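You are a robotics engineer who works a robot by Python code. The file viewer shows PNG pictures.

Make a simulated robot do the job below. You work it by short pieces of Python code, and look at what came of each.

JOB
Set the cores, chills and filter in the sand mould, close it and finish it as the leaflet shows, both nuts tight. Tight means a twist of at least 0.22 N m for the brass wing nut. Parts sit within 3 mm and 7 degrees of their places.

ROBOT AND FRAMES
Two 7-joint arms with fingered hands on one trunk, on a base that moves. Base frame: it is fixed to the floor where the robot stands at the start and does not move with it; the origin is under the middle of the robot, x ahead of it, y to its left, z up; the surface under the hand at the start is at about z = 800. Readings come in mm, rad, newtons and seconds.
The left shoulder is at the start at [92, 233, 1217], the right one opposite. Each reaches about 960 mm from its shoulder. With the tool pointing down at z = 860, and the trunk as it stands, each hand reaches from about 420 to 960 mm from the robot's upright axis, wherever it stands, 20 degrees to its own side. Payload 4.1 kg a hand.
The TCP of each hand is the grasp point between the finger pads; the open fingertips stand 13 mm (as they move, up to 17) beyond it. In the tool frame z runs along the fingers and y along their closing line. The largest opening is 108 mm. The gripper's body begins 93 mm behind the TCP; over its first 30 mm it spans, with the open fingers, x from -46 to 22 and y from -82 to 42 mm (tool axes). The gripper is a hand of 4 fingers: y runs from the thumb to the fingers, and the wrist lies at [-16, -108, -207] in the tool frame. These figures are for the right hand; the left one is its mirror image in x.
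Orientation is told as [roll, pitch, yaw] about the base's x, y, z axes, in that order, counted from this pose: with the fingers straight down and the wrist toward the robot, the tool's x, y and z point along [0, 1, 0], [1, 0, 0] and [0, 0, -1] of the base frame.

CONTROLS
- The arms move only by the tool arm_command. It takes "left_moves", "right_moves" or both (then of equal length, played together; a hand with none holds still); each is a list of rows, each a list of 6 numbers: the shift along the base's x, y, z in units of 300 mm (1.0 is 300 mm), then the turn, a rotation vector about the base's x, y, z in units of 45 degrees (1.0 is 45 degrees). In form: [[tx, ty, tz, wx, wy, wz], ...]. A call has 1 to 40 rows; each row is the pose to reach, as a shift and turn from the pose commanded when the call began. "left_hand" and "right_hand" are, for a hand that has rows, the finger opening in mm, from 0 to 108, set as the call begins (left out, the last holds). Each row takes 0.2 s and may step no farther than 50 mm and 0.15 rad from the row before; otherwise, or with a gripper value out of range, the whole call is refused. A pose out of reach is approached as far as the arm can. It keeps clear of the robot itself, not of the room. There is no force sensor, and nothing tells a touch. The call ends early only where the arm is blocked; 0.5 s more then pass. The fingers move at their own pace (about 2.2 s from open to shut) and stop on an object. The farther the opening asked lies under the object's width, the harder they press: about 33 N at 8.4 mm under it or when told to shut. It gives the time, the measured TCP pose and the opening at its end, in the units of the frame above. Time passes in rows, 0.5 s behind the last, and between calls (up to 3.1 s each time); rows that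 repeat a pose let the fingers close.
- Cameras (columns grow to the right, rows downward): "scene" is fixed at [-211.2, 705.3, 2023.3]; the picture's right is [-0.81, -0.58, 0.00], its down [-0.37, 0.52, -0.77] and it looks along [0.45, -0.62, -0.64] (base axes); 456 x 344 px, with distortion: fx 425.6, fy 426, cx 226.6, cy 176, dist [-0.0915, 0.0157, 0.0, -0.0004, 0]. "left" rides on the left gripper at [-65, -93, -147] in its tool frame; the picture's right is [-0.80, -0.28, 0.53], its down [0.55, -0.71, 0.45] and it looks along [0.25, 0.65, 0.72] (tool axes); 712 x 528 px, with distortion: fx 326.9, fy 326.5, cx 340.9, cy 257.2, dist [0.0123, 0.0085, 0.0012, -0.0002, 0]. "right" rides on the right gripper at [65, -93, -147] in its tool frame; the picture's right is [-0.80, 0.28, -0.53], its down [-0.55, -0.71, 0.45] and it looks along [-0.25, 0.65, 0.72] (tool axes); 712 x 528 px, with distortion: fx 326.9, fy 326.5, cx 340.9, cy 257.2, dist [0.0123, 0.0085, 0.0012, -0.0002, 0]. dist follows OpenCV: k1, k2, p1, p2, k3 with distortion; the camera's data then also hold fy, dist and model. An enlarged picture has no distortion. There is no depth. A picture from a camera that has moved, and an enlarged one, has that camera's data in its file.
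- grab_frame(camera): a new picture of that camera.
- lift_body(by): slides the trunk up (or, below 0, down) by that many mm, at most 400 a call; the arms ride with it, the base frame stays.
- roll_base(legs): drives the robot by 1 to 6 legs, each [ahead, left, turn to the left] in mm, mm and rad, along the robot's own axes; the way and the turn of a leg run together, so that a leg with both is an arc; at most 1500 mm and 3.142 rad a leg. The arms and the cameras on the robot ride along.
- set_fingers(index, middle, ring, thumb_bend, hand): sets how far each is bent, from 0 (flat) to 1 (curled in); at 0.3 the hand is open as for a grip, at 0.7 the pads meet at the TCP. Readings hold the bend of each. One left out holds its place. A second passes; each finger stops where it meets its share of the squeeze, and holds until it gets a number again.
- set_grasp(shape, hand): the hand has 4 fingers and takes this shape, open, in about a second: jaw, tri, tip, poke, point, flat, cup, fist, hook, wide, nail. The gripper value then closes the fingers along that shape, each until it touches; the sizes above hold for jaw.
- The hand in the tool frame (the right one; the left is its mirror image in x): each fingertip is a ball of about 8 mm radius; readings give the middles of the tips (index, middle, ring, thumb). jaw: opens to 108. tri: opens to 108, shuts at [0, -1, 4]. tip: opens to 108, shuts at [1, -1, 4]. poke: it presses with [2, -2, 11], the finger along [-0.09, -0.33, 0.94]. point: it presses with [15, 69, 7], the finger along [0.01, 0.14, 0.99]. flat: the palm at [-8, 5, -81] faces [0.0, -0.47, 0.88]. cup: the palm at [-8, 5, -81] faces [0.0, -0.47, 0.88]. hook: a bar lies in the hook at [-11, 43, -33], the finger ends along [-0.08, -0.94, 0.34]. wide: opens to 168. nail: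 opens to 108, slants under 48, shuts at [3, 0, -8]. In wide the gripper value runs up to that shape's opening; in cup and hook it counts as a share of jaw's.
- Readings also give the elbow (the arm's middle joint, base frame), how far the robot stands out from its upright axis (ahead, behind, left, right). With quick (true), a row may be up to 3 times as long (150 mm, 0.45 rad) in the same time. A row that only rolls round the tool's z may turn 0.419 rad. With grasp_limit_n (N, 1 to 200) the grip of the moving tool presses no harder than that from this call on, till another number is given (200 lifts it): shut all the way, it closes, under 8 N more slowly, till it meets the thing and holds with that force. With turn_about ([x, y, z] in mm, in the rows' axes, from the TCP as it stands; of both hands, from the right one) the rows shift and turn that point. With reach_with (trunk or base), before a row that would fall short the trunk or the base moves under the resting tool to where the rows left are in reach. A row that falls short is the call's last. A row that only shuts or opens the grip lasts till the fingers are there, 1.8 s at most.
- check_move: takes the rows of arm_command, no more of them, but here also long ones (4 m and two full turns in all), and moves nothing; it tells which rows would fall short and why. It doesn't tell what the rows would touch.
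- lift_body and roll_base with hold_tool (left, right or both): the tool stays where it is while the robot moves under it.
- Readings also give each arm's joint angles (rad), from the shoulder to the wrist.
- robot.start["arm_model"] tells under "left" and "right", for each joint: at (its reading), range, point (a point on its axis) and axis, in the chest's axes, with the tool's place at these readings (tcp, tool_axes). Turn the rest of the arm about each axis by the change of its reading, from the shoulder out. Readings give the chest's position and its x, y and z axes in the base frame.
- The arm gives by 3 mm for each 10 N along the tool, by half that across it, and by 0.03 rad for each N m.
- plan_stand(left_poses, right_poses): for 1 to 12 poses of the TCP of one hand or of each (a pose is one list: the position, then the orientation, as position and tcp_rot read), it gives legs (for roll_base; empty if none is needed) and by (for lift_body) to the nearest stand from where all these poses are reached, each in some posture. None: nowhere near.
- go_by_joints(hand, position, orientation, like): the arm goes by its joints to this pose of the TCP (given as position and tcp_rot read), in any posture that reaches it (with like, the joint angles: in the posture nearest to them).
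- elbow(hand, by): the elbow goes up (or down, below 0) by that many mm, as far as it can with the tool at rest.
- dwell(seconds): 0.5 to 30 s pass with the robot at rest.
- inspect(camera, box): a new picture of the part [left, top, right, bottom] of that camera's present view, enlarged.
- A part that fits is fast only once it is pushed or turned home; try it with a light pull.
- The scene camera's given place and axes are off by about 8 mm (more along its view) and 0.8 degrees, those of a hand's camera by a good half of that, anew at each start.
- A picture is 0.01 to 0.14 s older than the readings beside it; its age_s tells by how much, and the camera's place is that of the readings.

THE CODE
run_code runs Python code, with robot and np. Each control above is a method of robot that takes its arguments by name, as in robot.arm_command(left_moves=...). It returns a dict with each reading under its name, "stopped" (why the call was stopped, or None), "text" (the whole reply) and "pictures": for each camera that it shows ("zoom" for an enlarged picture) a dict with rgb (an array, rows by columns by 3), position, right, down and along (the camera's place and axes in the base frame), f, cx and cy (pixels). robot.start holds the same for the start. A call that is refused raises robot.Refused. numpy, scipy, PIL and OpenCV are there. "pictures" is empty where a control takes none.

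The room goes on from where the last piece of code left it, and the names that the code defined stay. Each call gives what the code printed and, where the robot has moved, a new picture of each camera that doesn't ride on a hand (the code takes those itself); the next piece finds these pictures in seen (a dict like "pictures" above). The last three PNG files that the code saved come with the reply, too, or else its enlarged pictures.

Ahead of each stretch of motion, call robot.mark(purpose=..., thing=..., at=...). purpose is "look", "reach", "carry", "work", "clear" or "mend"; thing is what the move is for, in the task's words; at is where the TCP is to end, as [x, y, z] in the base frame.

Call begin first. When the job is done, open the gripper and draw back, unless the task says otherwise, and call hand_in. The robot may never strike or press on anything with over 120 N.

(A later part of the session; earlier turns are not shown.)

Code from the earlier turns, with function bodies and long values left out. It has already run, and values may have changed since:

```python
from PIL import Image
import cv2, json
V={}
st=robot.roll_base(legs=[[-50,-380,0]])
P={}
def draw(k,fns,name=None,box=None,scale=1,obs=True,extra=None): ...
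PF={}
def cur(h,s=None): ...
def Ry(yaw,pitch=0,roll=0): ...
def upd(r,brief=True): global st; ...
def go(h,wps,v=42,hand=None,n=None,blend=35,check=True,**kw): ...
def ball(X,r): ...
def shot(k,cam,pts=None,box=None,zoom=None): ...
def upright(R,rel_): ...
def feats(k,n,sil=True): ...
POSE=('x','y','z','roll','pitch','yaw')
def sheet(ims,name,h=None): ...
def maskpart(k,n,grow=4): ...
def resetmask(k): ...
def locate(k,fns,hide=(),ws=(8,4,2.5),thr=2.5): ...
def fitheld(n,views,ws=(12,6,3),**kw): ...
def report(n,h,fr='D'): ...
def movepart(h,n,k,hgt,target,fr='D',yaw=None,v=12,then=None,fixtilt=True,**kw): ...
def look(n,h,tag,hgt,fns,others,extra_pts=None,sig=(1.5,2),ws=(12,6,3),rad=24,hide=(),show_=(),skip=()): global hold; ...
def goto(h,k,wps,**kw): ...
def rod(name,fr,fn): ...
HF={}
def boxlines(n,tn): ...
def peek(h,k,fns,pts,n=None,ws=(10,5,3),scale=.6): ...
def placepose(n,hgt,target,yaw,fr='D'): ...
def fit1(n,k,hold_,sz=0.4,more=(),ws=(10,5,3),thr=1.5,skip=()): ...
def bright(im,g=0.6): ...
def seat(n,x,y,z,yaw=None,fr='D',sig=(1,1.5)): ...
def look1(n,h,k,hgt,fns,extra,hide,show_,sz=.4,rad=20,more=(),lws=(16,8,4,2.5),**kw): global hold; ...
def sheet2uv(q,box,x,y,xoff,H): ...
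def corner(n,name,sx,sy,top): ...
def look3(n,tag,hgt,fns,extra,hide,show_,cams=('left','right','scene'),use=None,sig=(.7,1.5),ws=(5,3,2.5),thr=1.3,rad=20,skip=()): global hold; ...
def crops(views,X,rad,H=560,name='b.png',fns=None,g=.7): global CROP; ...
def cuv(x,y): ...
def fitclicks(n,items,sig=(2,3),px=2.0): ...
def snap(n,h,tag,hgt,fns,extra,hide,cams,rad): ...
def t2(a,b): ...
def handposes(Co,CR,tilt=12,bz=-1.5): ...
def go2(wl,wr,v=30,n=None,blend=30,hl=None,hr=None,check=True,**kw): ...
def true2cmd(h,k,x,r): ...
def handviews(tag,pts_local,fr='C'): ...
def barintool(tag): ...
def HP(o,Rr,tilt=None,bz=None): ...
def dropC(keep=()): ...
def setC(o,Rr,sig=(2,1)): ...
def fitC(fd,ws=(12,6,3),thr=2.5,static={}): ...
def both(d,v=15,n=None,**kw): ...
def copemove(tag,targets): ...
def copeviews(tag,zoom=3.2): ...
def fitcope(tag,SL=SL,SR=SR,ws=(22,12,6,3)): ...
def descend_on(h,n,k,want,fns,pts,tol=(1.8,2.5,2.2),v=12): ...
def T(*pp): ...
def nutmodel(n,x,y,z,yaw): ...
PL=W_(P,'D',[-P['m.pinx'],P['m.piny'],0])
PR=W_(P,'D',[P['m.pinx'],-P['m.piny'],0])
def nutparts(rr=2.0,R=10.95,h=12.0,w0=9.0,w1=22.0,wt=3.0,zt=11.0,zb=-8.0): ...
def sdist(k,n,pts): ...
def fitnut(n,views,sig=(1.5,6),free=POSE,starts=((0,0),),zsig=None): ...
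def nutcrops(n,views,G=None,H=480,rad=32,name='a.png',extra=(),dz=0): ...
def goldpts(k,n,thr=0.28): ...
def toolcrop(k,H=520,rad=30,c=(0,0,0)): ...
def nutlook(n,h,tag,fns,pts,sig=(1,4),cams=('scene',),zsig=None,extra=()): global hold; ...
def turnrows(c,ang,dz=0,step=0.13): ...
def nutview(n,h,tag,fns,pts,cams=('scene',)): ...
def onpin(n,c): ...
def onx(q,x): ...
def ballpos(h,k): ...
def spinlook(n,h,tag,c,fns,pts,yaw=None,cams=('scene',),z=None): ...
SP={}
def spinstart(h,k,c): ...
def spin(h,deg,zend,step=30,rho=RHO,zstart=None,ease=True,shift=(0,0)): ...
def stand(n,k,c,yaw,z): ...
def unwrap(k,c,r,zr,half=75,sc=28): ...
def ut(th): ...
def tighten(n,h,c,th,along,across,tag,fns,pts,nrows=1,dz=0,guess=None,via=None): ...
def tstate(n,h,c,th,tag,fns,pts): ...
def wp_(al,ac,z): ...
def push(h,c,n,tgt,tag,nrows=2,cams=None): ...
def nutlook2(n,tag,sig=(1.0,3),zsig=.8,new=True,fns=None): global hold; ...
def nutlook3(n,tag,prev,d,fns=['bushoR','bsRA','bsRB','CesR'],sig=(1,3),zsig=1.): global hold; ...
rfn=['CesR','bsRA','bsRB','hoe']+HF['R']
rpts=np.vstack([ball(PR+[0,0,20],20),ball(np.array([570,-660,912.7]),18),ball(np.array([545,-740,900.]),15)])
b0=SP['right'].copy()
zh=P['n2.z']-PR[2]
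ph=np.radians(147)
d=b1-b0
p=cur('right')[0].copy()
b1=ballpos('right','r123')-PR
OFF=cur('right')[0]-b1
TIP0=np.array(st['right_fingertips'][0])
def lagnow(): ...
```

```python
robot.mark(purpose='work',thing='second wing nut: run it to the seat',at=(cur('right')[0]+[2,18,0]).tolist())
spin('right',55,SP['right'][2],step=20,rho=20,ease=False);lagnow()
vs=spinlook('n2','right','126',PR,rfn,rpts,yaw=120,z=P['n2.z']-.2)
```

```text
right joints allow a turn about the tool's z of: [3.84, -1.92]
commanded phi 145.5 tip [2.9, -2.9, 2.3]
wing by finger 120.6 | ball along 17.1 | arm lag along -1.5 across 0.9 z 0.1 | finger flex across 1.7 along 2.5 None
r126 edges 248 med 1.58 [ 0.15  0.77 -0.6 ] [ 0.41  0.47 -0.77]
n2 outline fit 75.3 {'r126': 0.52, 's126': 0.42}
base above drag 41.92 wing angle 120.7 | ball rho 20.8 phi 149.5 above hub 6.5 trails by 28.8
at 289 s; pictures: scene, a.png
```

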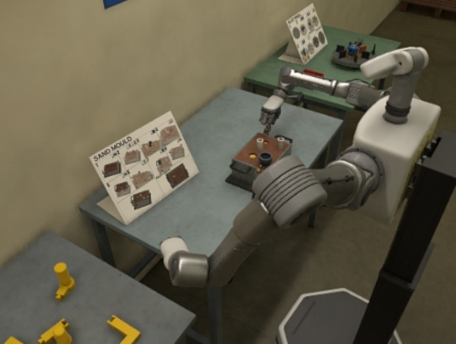

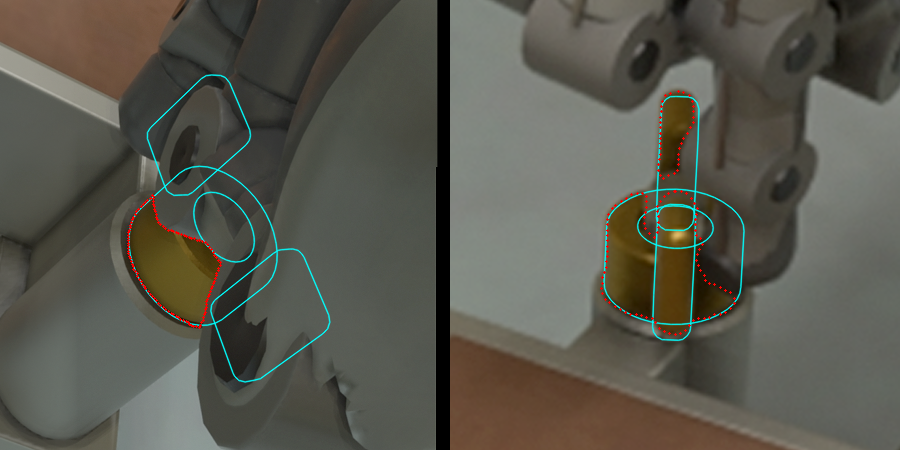

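```python
robot.mark(purpose='work',thing='second wing nut: tighten',at=(cur('right')[0]+[9,7,0]).tolist())
spin('right',33,SP['right'][2]-.3,step=12,rho=20.5,ease=False);lagnow()
vs=spinlook('n2','right','127',PR,rfn,rpts,yaw=95,z=P['n2.z']-.2)
```

```text
right joints allow a turn about the tool's z of: [3.84, -1.92]
commanded phi 112.5 tip [4.4, -6.5, 0.7]
wing by finger 96.2 | ball along 13.8 | arm lag along -0.8 across 2.7 z 1.9 | finger flex across 2.6 along 6.7 None
r127 edges 248 med 1.33 [0.06 0.67 0.3 ] [ 0.76 -0.09 -0.32]
n2 outline fit 75.9 {'r127': 0.39, 's127': 0.55}
base above drag 42.12 wing angle 96.6 | ball rho 21.6 phi 118.1 above hub 5.3 trails by 21.5
at 290 s; pictures: scene, a.png
```

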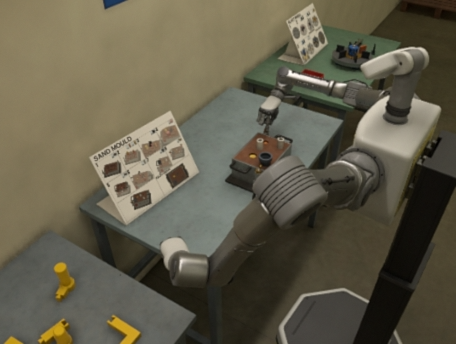

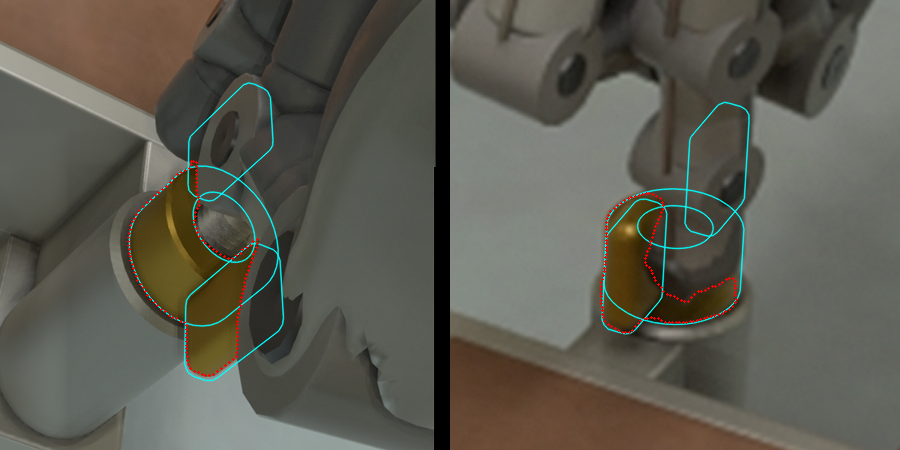

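```python
def shove(d,n=2):
    d=np.array(d,float);upd(robot.arm_command(right_moves=[np.r_[d*(i+1)/n/300,0,0,0].tolist() for i in range(n)]));SP['right']=SP['right']+d;print(st['right_fingertips'][0]);lagnow()
shove(5*ut(90)[1]+[0,0,-.5])
vs=spinlook('n2','right','128',PR,rfn,rpts,yaw=90,z=P['n2.z']);print('tool by picture - commanded',ballpos('right','r128')-PR-SP['right'])
```

```text
right joints allow a turn about the tool's z of: [3.84, -1.745]
[4.2, -6.0, 1.1]
wing by finger 87.7 | ball along 12.4 | arm lag along 0.0 across 6.1 z 1.2 | finger flex across 1.4 along 6.4 None
r128 edges 241 med 1.17 [0.04 1.18 0.32] [ 1.34  0.99 -1.47]
n2 outline fit 64.6 {'r128': 0.52, 's128': 0.24}
base above drag 42.13 wing angle 85.7 | ball rho 20.5 phi 110.3 above hub 5.1 trails by 24.6
tool by picture - commanded [-4.25  0.26 -0.7 ]
at 291 s; pictures: scene, a.png
```

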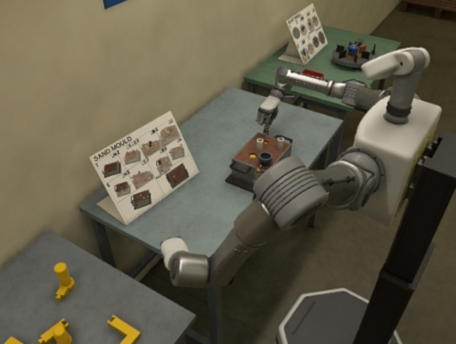

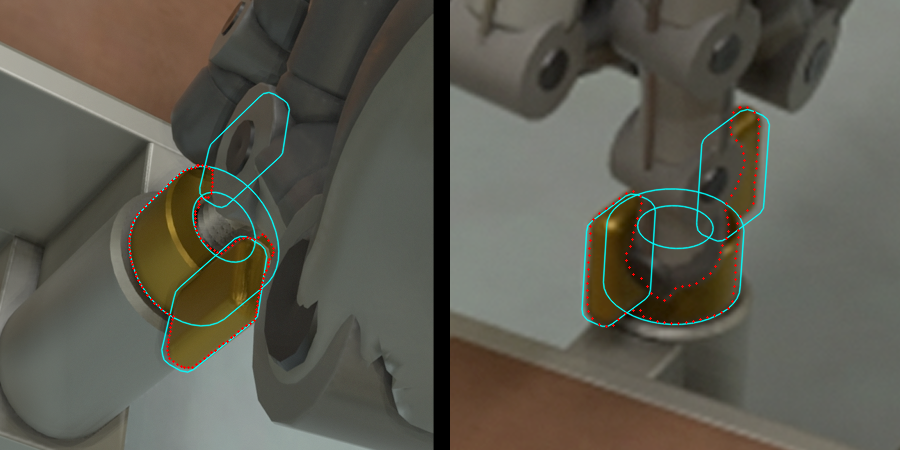

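```python
u,t=ut(85);shove(2.5*t+1.2*u,n=1)
vs=spinlook('n2','right','129',PR,rfn,rpts,yaw=84,z=P['n2.z']);print('tool by picture - commanded',ballpos('right','r129')-PR-SP['right'])
```

```text
right joints allow a turn about the tool's z of: [4.014, -1.745]
[2.8, -4.2, 1.3]
wing by finger 68.5 | ball along 12.5 | arm lag along 1.6 across 5.0 z 1.5 | finger flex across -1.5 along 4.3 None
r129 edges 248 med 1.04 [ 0.04  0.64 -0.63] [-1.72 -0.69 -1.56]
n2 outline fit 59.2 {'r129': 0.63, 's129': 0.27}
base above drag 42.30 wing angle 80.8 | ball rho 20.8 phi 105.9 above hub 4.8 trails by 25.1
tool by picture - commanded [-5.47  0.1  -0.82]
at 291 s; pictures: scene, a.png
```

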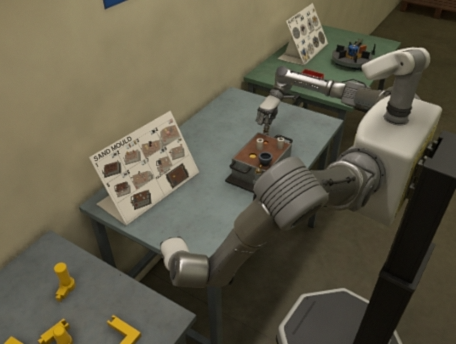

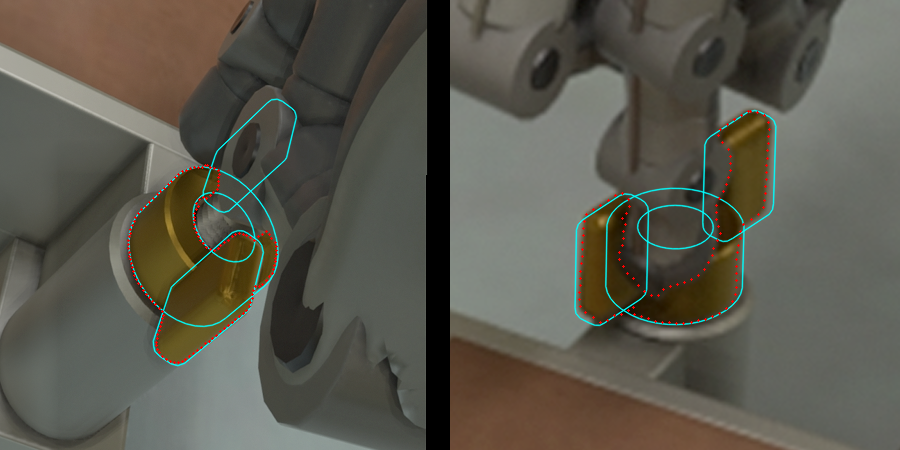

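```python
p,R=cur('right');u,t=ut(81);pe=np.array([505,-830,1050.])
robot.mark(purpose='clear',thing='second wing nut',at=pe.tolist())
upd(robot.arm_command(right_moves=[np.r_[d/300,0,0,0].tolist() for d in (-8*t,-13*t+[0,0,4],-15*t+[0,0,22],-18*t+[0,-5,52])]))
vs=spinlook('n2','right','130',PR,rfn,rpts,yaw=81,z=P['n2.z']);print(st['right_fingertips'][0],[round(float(P['n2.'+a]),1) for a in POSE])
shot('r131','right',pts=ball(PR+[0,0,48],26),zoom=6);Image.fromarray(bright(V['r131']['rgb'],.7)).save('b.png')
```

```text
right joints allow a turn about the tool's z of: [3.84, -1.92]
r130 edges 253 med 1.03 [-0.53  0.55 -0.12] [ 0.19  1.28 -0.14]
n2 outline fit 46.4 {'r130': 0.68, 's130': 0.39}
base above drag 42.60 wing angle 82.1 | ball rho 24.5 phi 135.3 above hub 57.0 trails by 53.2
[2.7, 0.0, 3.1] [603.7, -724.0, 927.2, -1.5, 0.4, 82.1]
at 293 s; pictures: scene, a.png, b.png
```

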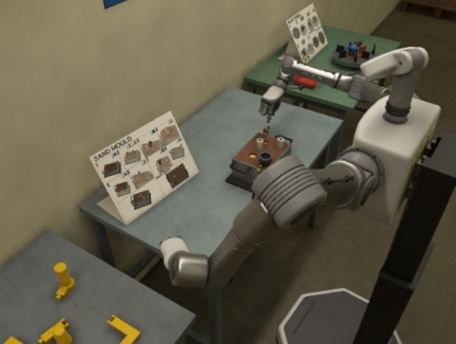

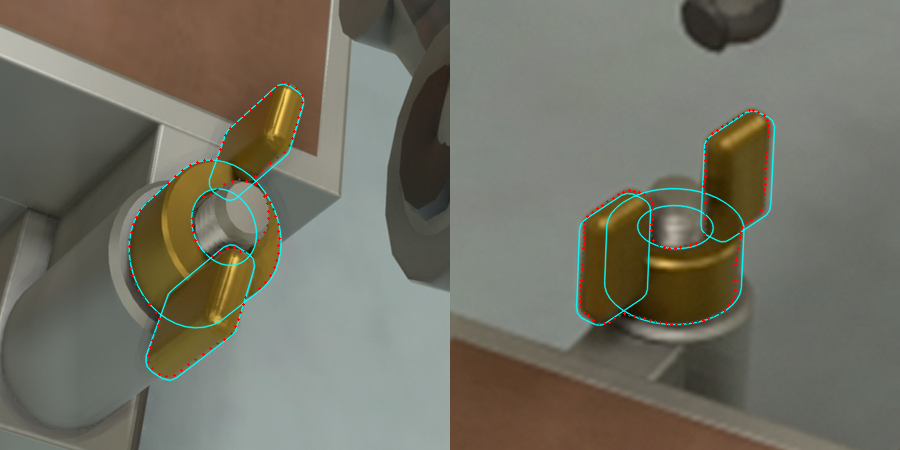

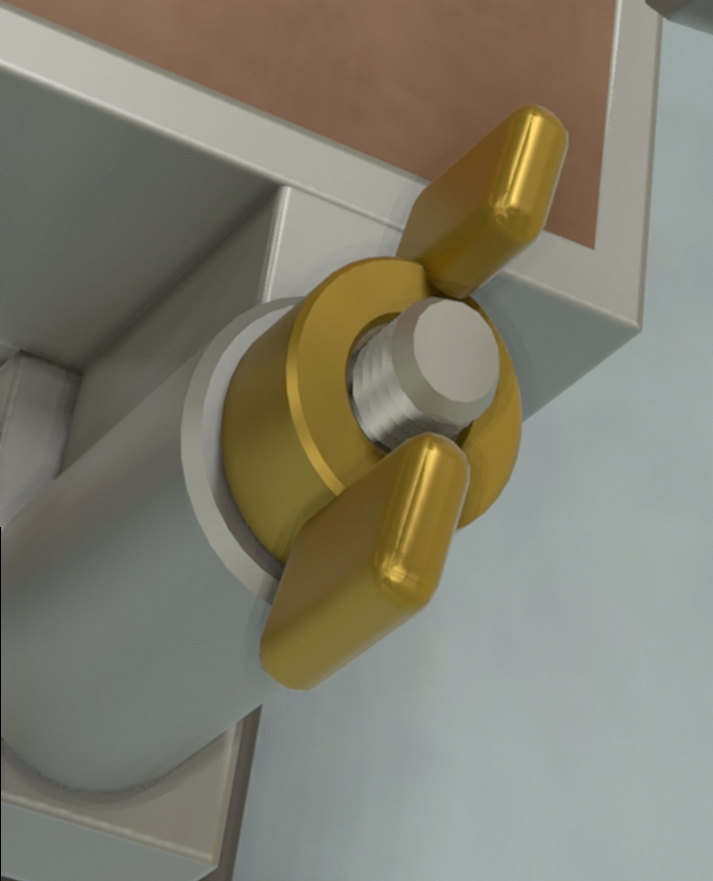

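```python
sv_={q:P[q] for q in P if q.startswith(('n1.','n2.'))}
for q in [q for q in P if q.startswith('vr131.')]: P[q]=P[q.replace('r131','r130')]
ims=[]
for n,k,c,y,z in (('n2','r130',PR,82,926.3),('n2','r131',PR,82,926.3),('n1','l95',PL,100,926.0),('n1','l103',PL,95.7,926.0),('n1','l92',PL,111.2,926.0)):
    try:
        im=stand(n,k,c,y,z);ims.append(cv2.resize(np.array(im),(380,380)))
    except Exception as e: print(k,'ERR',e)
P.update(sv_)
Image.fromarray(np.hstack(ims)).save('a.png')
```

```text
n2 outline fit 33.3 {'r130': 0.67}
r130 pin over hub 6.96 r 3.97 61 yaw 82.3
n2 outline fit 9.2 {'r131': 0.92}
r131 pin over hub 6.91 r 3.96 60 yaw 82.4
n1 outline fit 41.5 {'l95': 0.54}
l95 pin over hub 7.12 r 3.93 48 yaw 99.1
n1 outline fit 33.0 {'l103': 0.66}
l103 pin over hub 6.94 r 3.92 51 yaw 95.8
n1 outline fit 37.5 {'l92': 0.62}
l92 pin over hub 7.22 r 3.91 37 yaw 110.8
at 293 s; pictures: a.png
```

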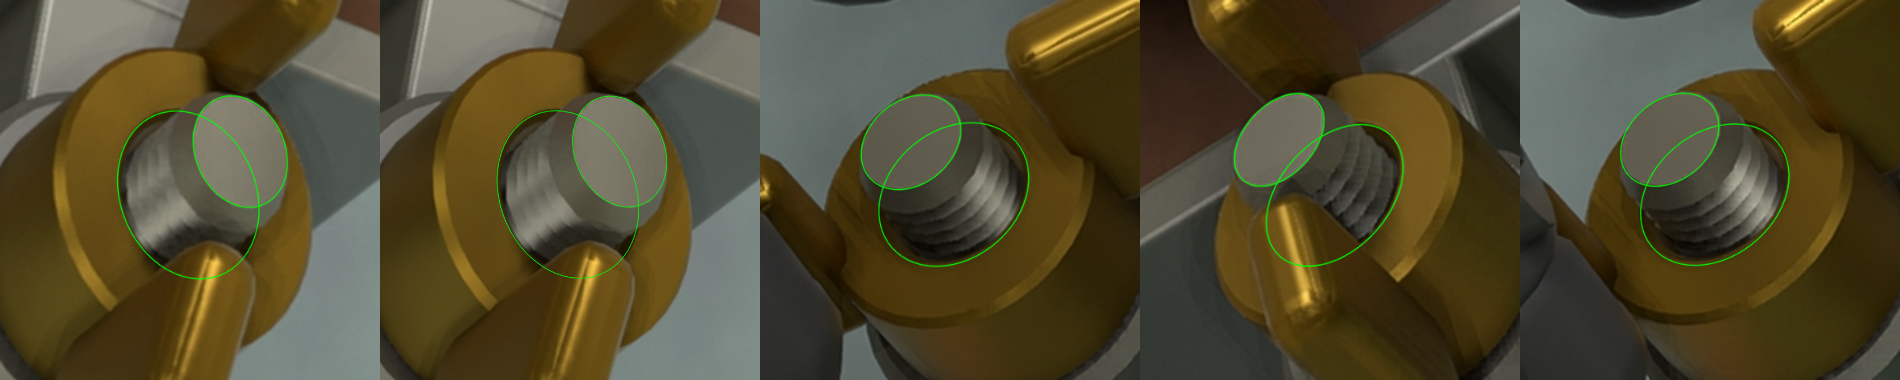

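```python
pe=np.array([500,-850,1065.])
robot.mark(purpose='clear',thing='finished mould',at=pe.tolist())
go('right',[(pe,Ry(80,-15))],v=35)
upd(robot.set_grasp(shape='jaw',hand='right'));upd(robot.set_grasp(shape='jaw',hand='left'))
for h in ('left','right'): print(h,cur(h)[0],st[h+'_gripper_width'],st[h+'_shape'])
Cc=np.array([540,-590,900.])
shot('s140','scene',pts=ball(Cc,190),zoom=4);Image.fromarray(bright(V['s140']['rgb'],.8)).save('a.png')
r=robot.grab_frame(camera='right');Image.fromarray(r['pictures']['right']['rgb']).save('b.png')
shot('l140','left',pts=ball(Cc,200),zoom=4);Image.fromarray(bright(V['l140']['rgb'],.8)).save('c.png')
```

```text
right joints allow a turn about the tool's z of: [1.047, -2.094]
left [ 348.9  170.4 1059.6] 99.7 jaw
right [ 498.5 -848.4 1065.5] 104.2 jaw
at 297 s; pictures: scene, a.png, b.png, c.png
```

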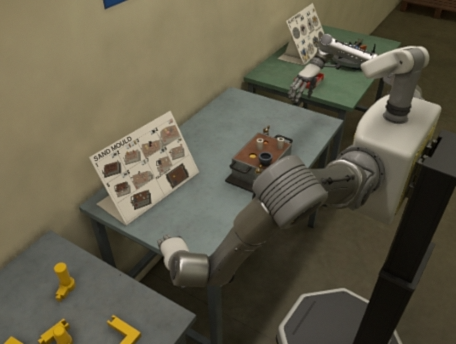

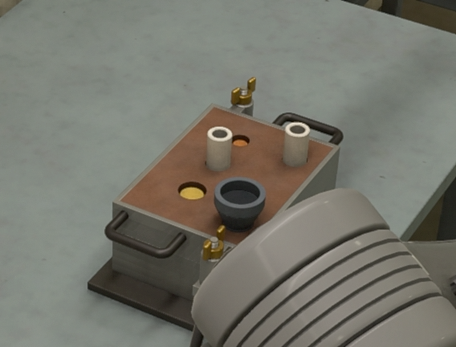

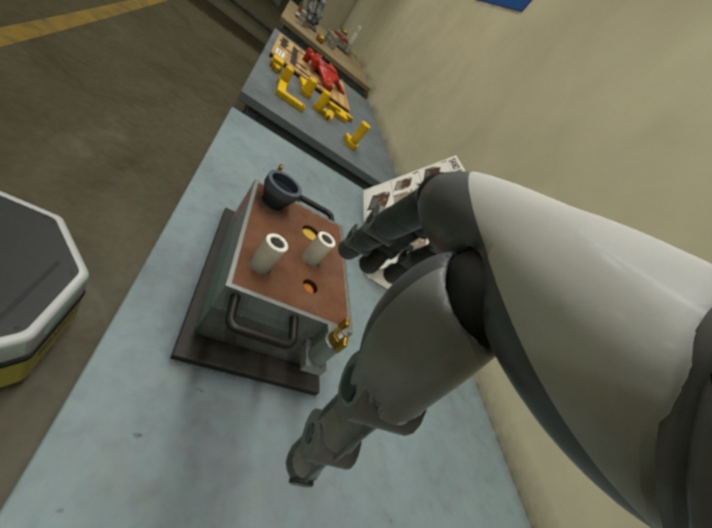

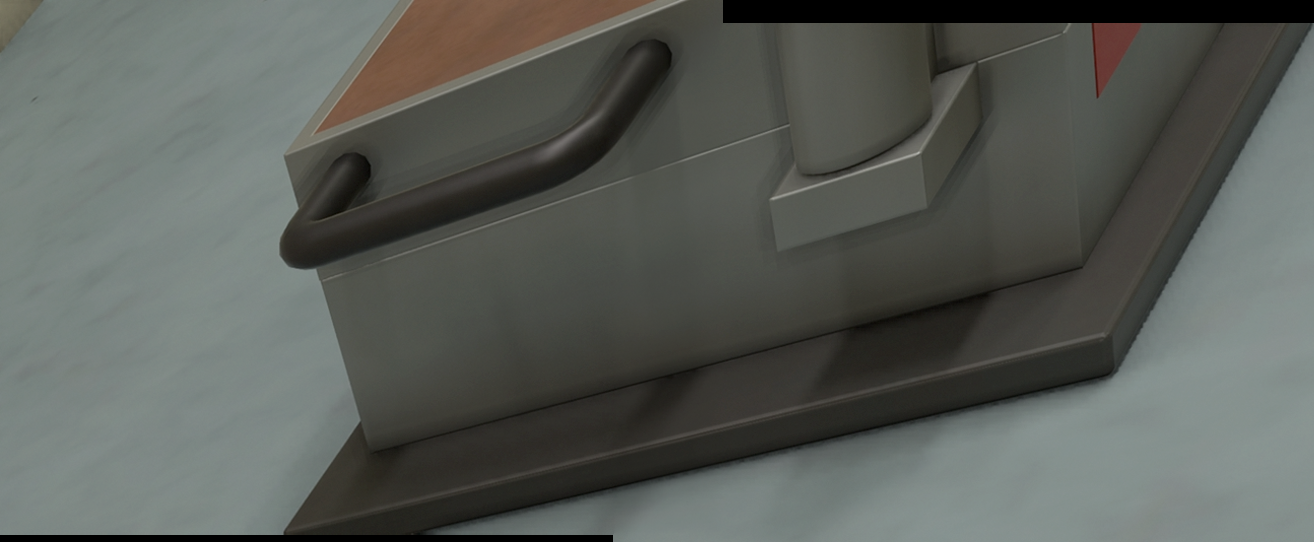

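```python
print(list(PF))
shot('r141','right',pts=np.vstack([ball(np.array([483,-518,940.]),45),ball(np.array([492,-658,930.]),45),ball(np.array([590,-700,910.]),40)]),zoom=5)
locate('r141',['CesR','CesN','hoe']+HF['R'],ws=(10,5,3))
fl_=[f for n in PF if n in('s1','s2','sl1','sl2','cup') for f in PF[n]];print(fl_)
draw('r141',fl_+['CesR','CesN'],'a.png',scale=1.0)
r=robot.inspect(camera='scene',box=[85,108,203,226]);Image.fromarray(r['pictures']['zoom']['rgb']).resize((1000,int(1000*r['pictures']['zoom']['rgb'].shape[0]/r['pictures']['zoom']['rgb'].shape[1])),Image.LANCZOS).save('b.png')
shot('s141','scene',pts=ball(np.array([530,-590,925.]),135),zoom=6);draw('s141',fl_,'c.png',scale=1.3)
```

```text
['or', 'ye', 'sl1', 'sl2', 'cup', 'n2', 'n1']
r141 edges 247 med 0.65 [-0.54 -0.31  0.3 ] [-0.83  1.48 -1.62]
['sl1sA', 'sl1sB', 'sl1t', 'sl1b', 'sl1i', 'sl2sA', 'sl2sB', 'sl2t', 'sl2b', 'sl2i', 'cupo', 'cupi', 'cupn', 'cupl', 'cupb', 'cupsA', 'cupsB']
at 297 s; pictures: a.png, b.png, c.png
```

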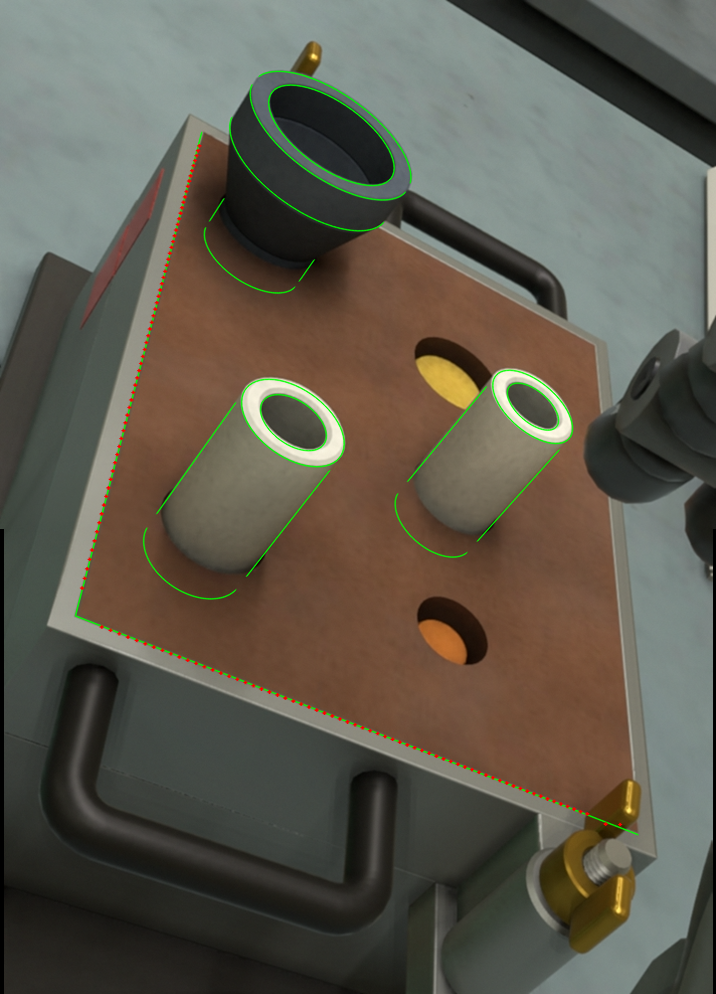

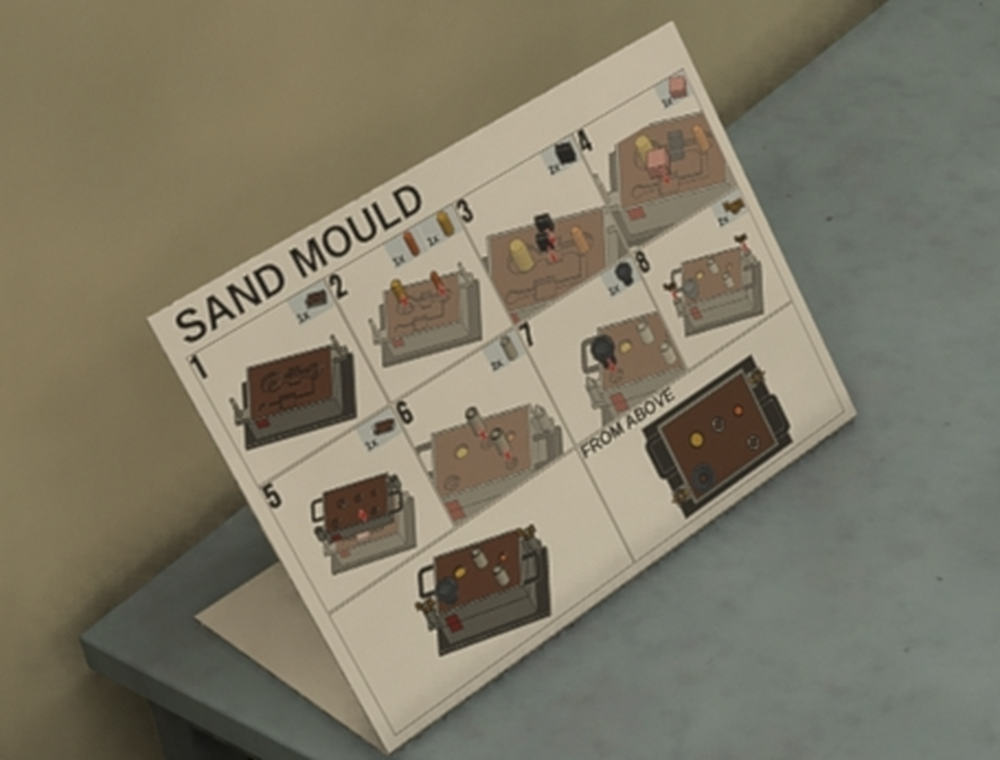

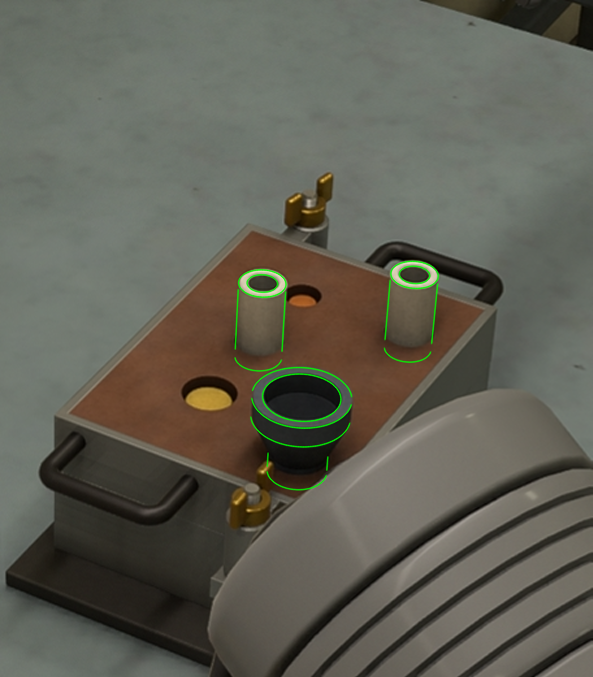

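Request:
hand_in()

```text
Handed in.
```

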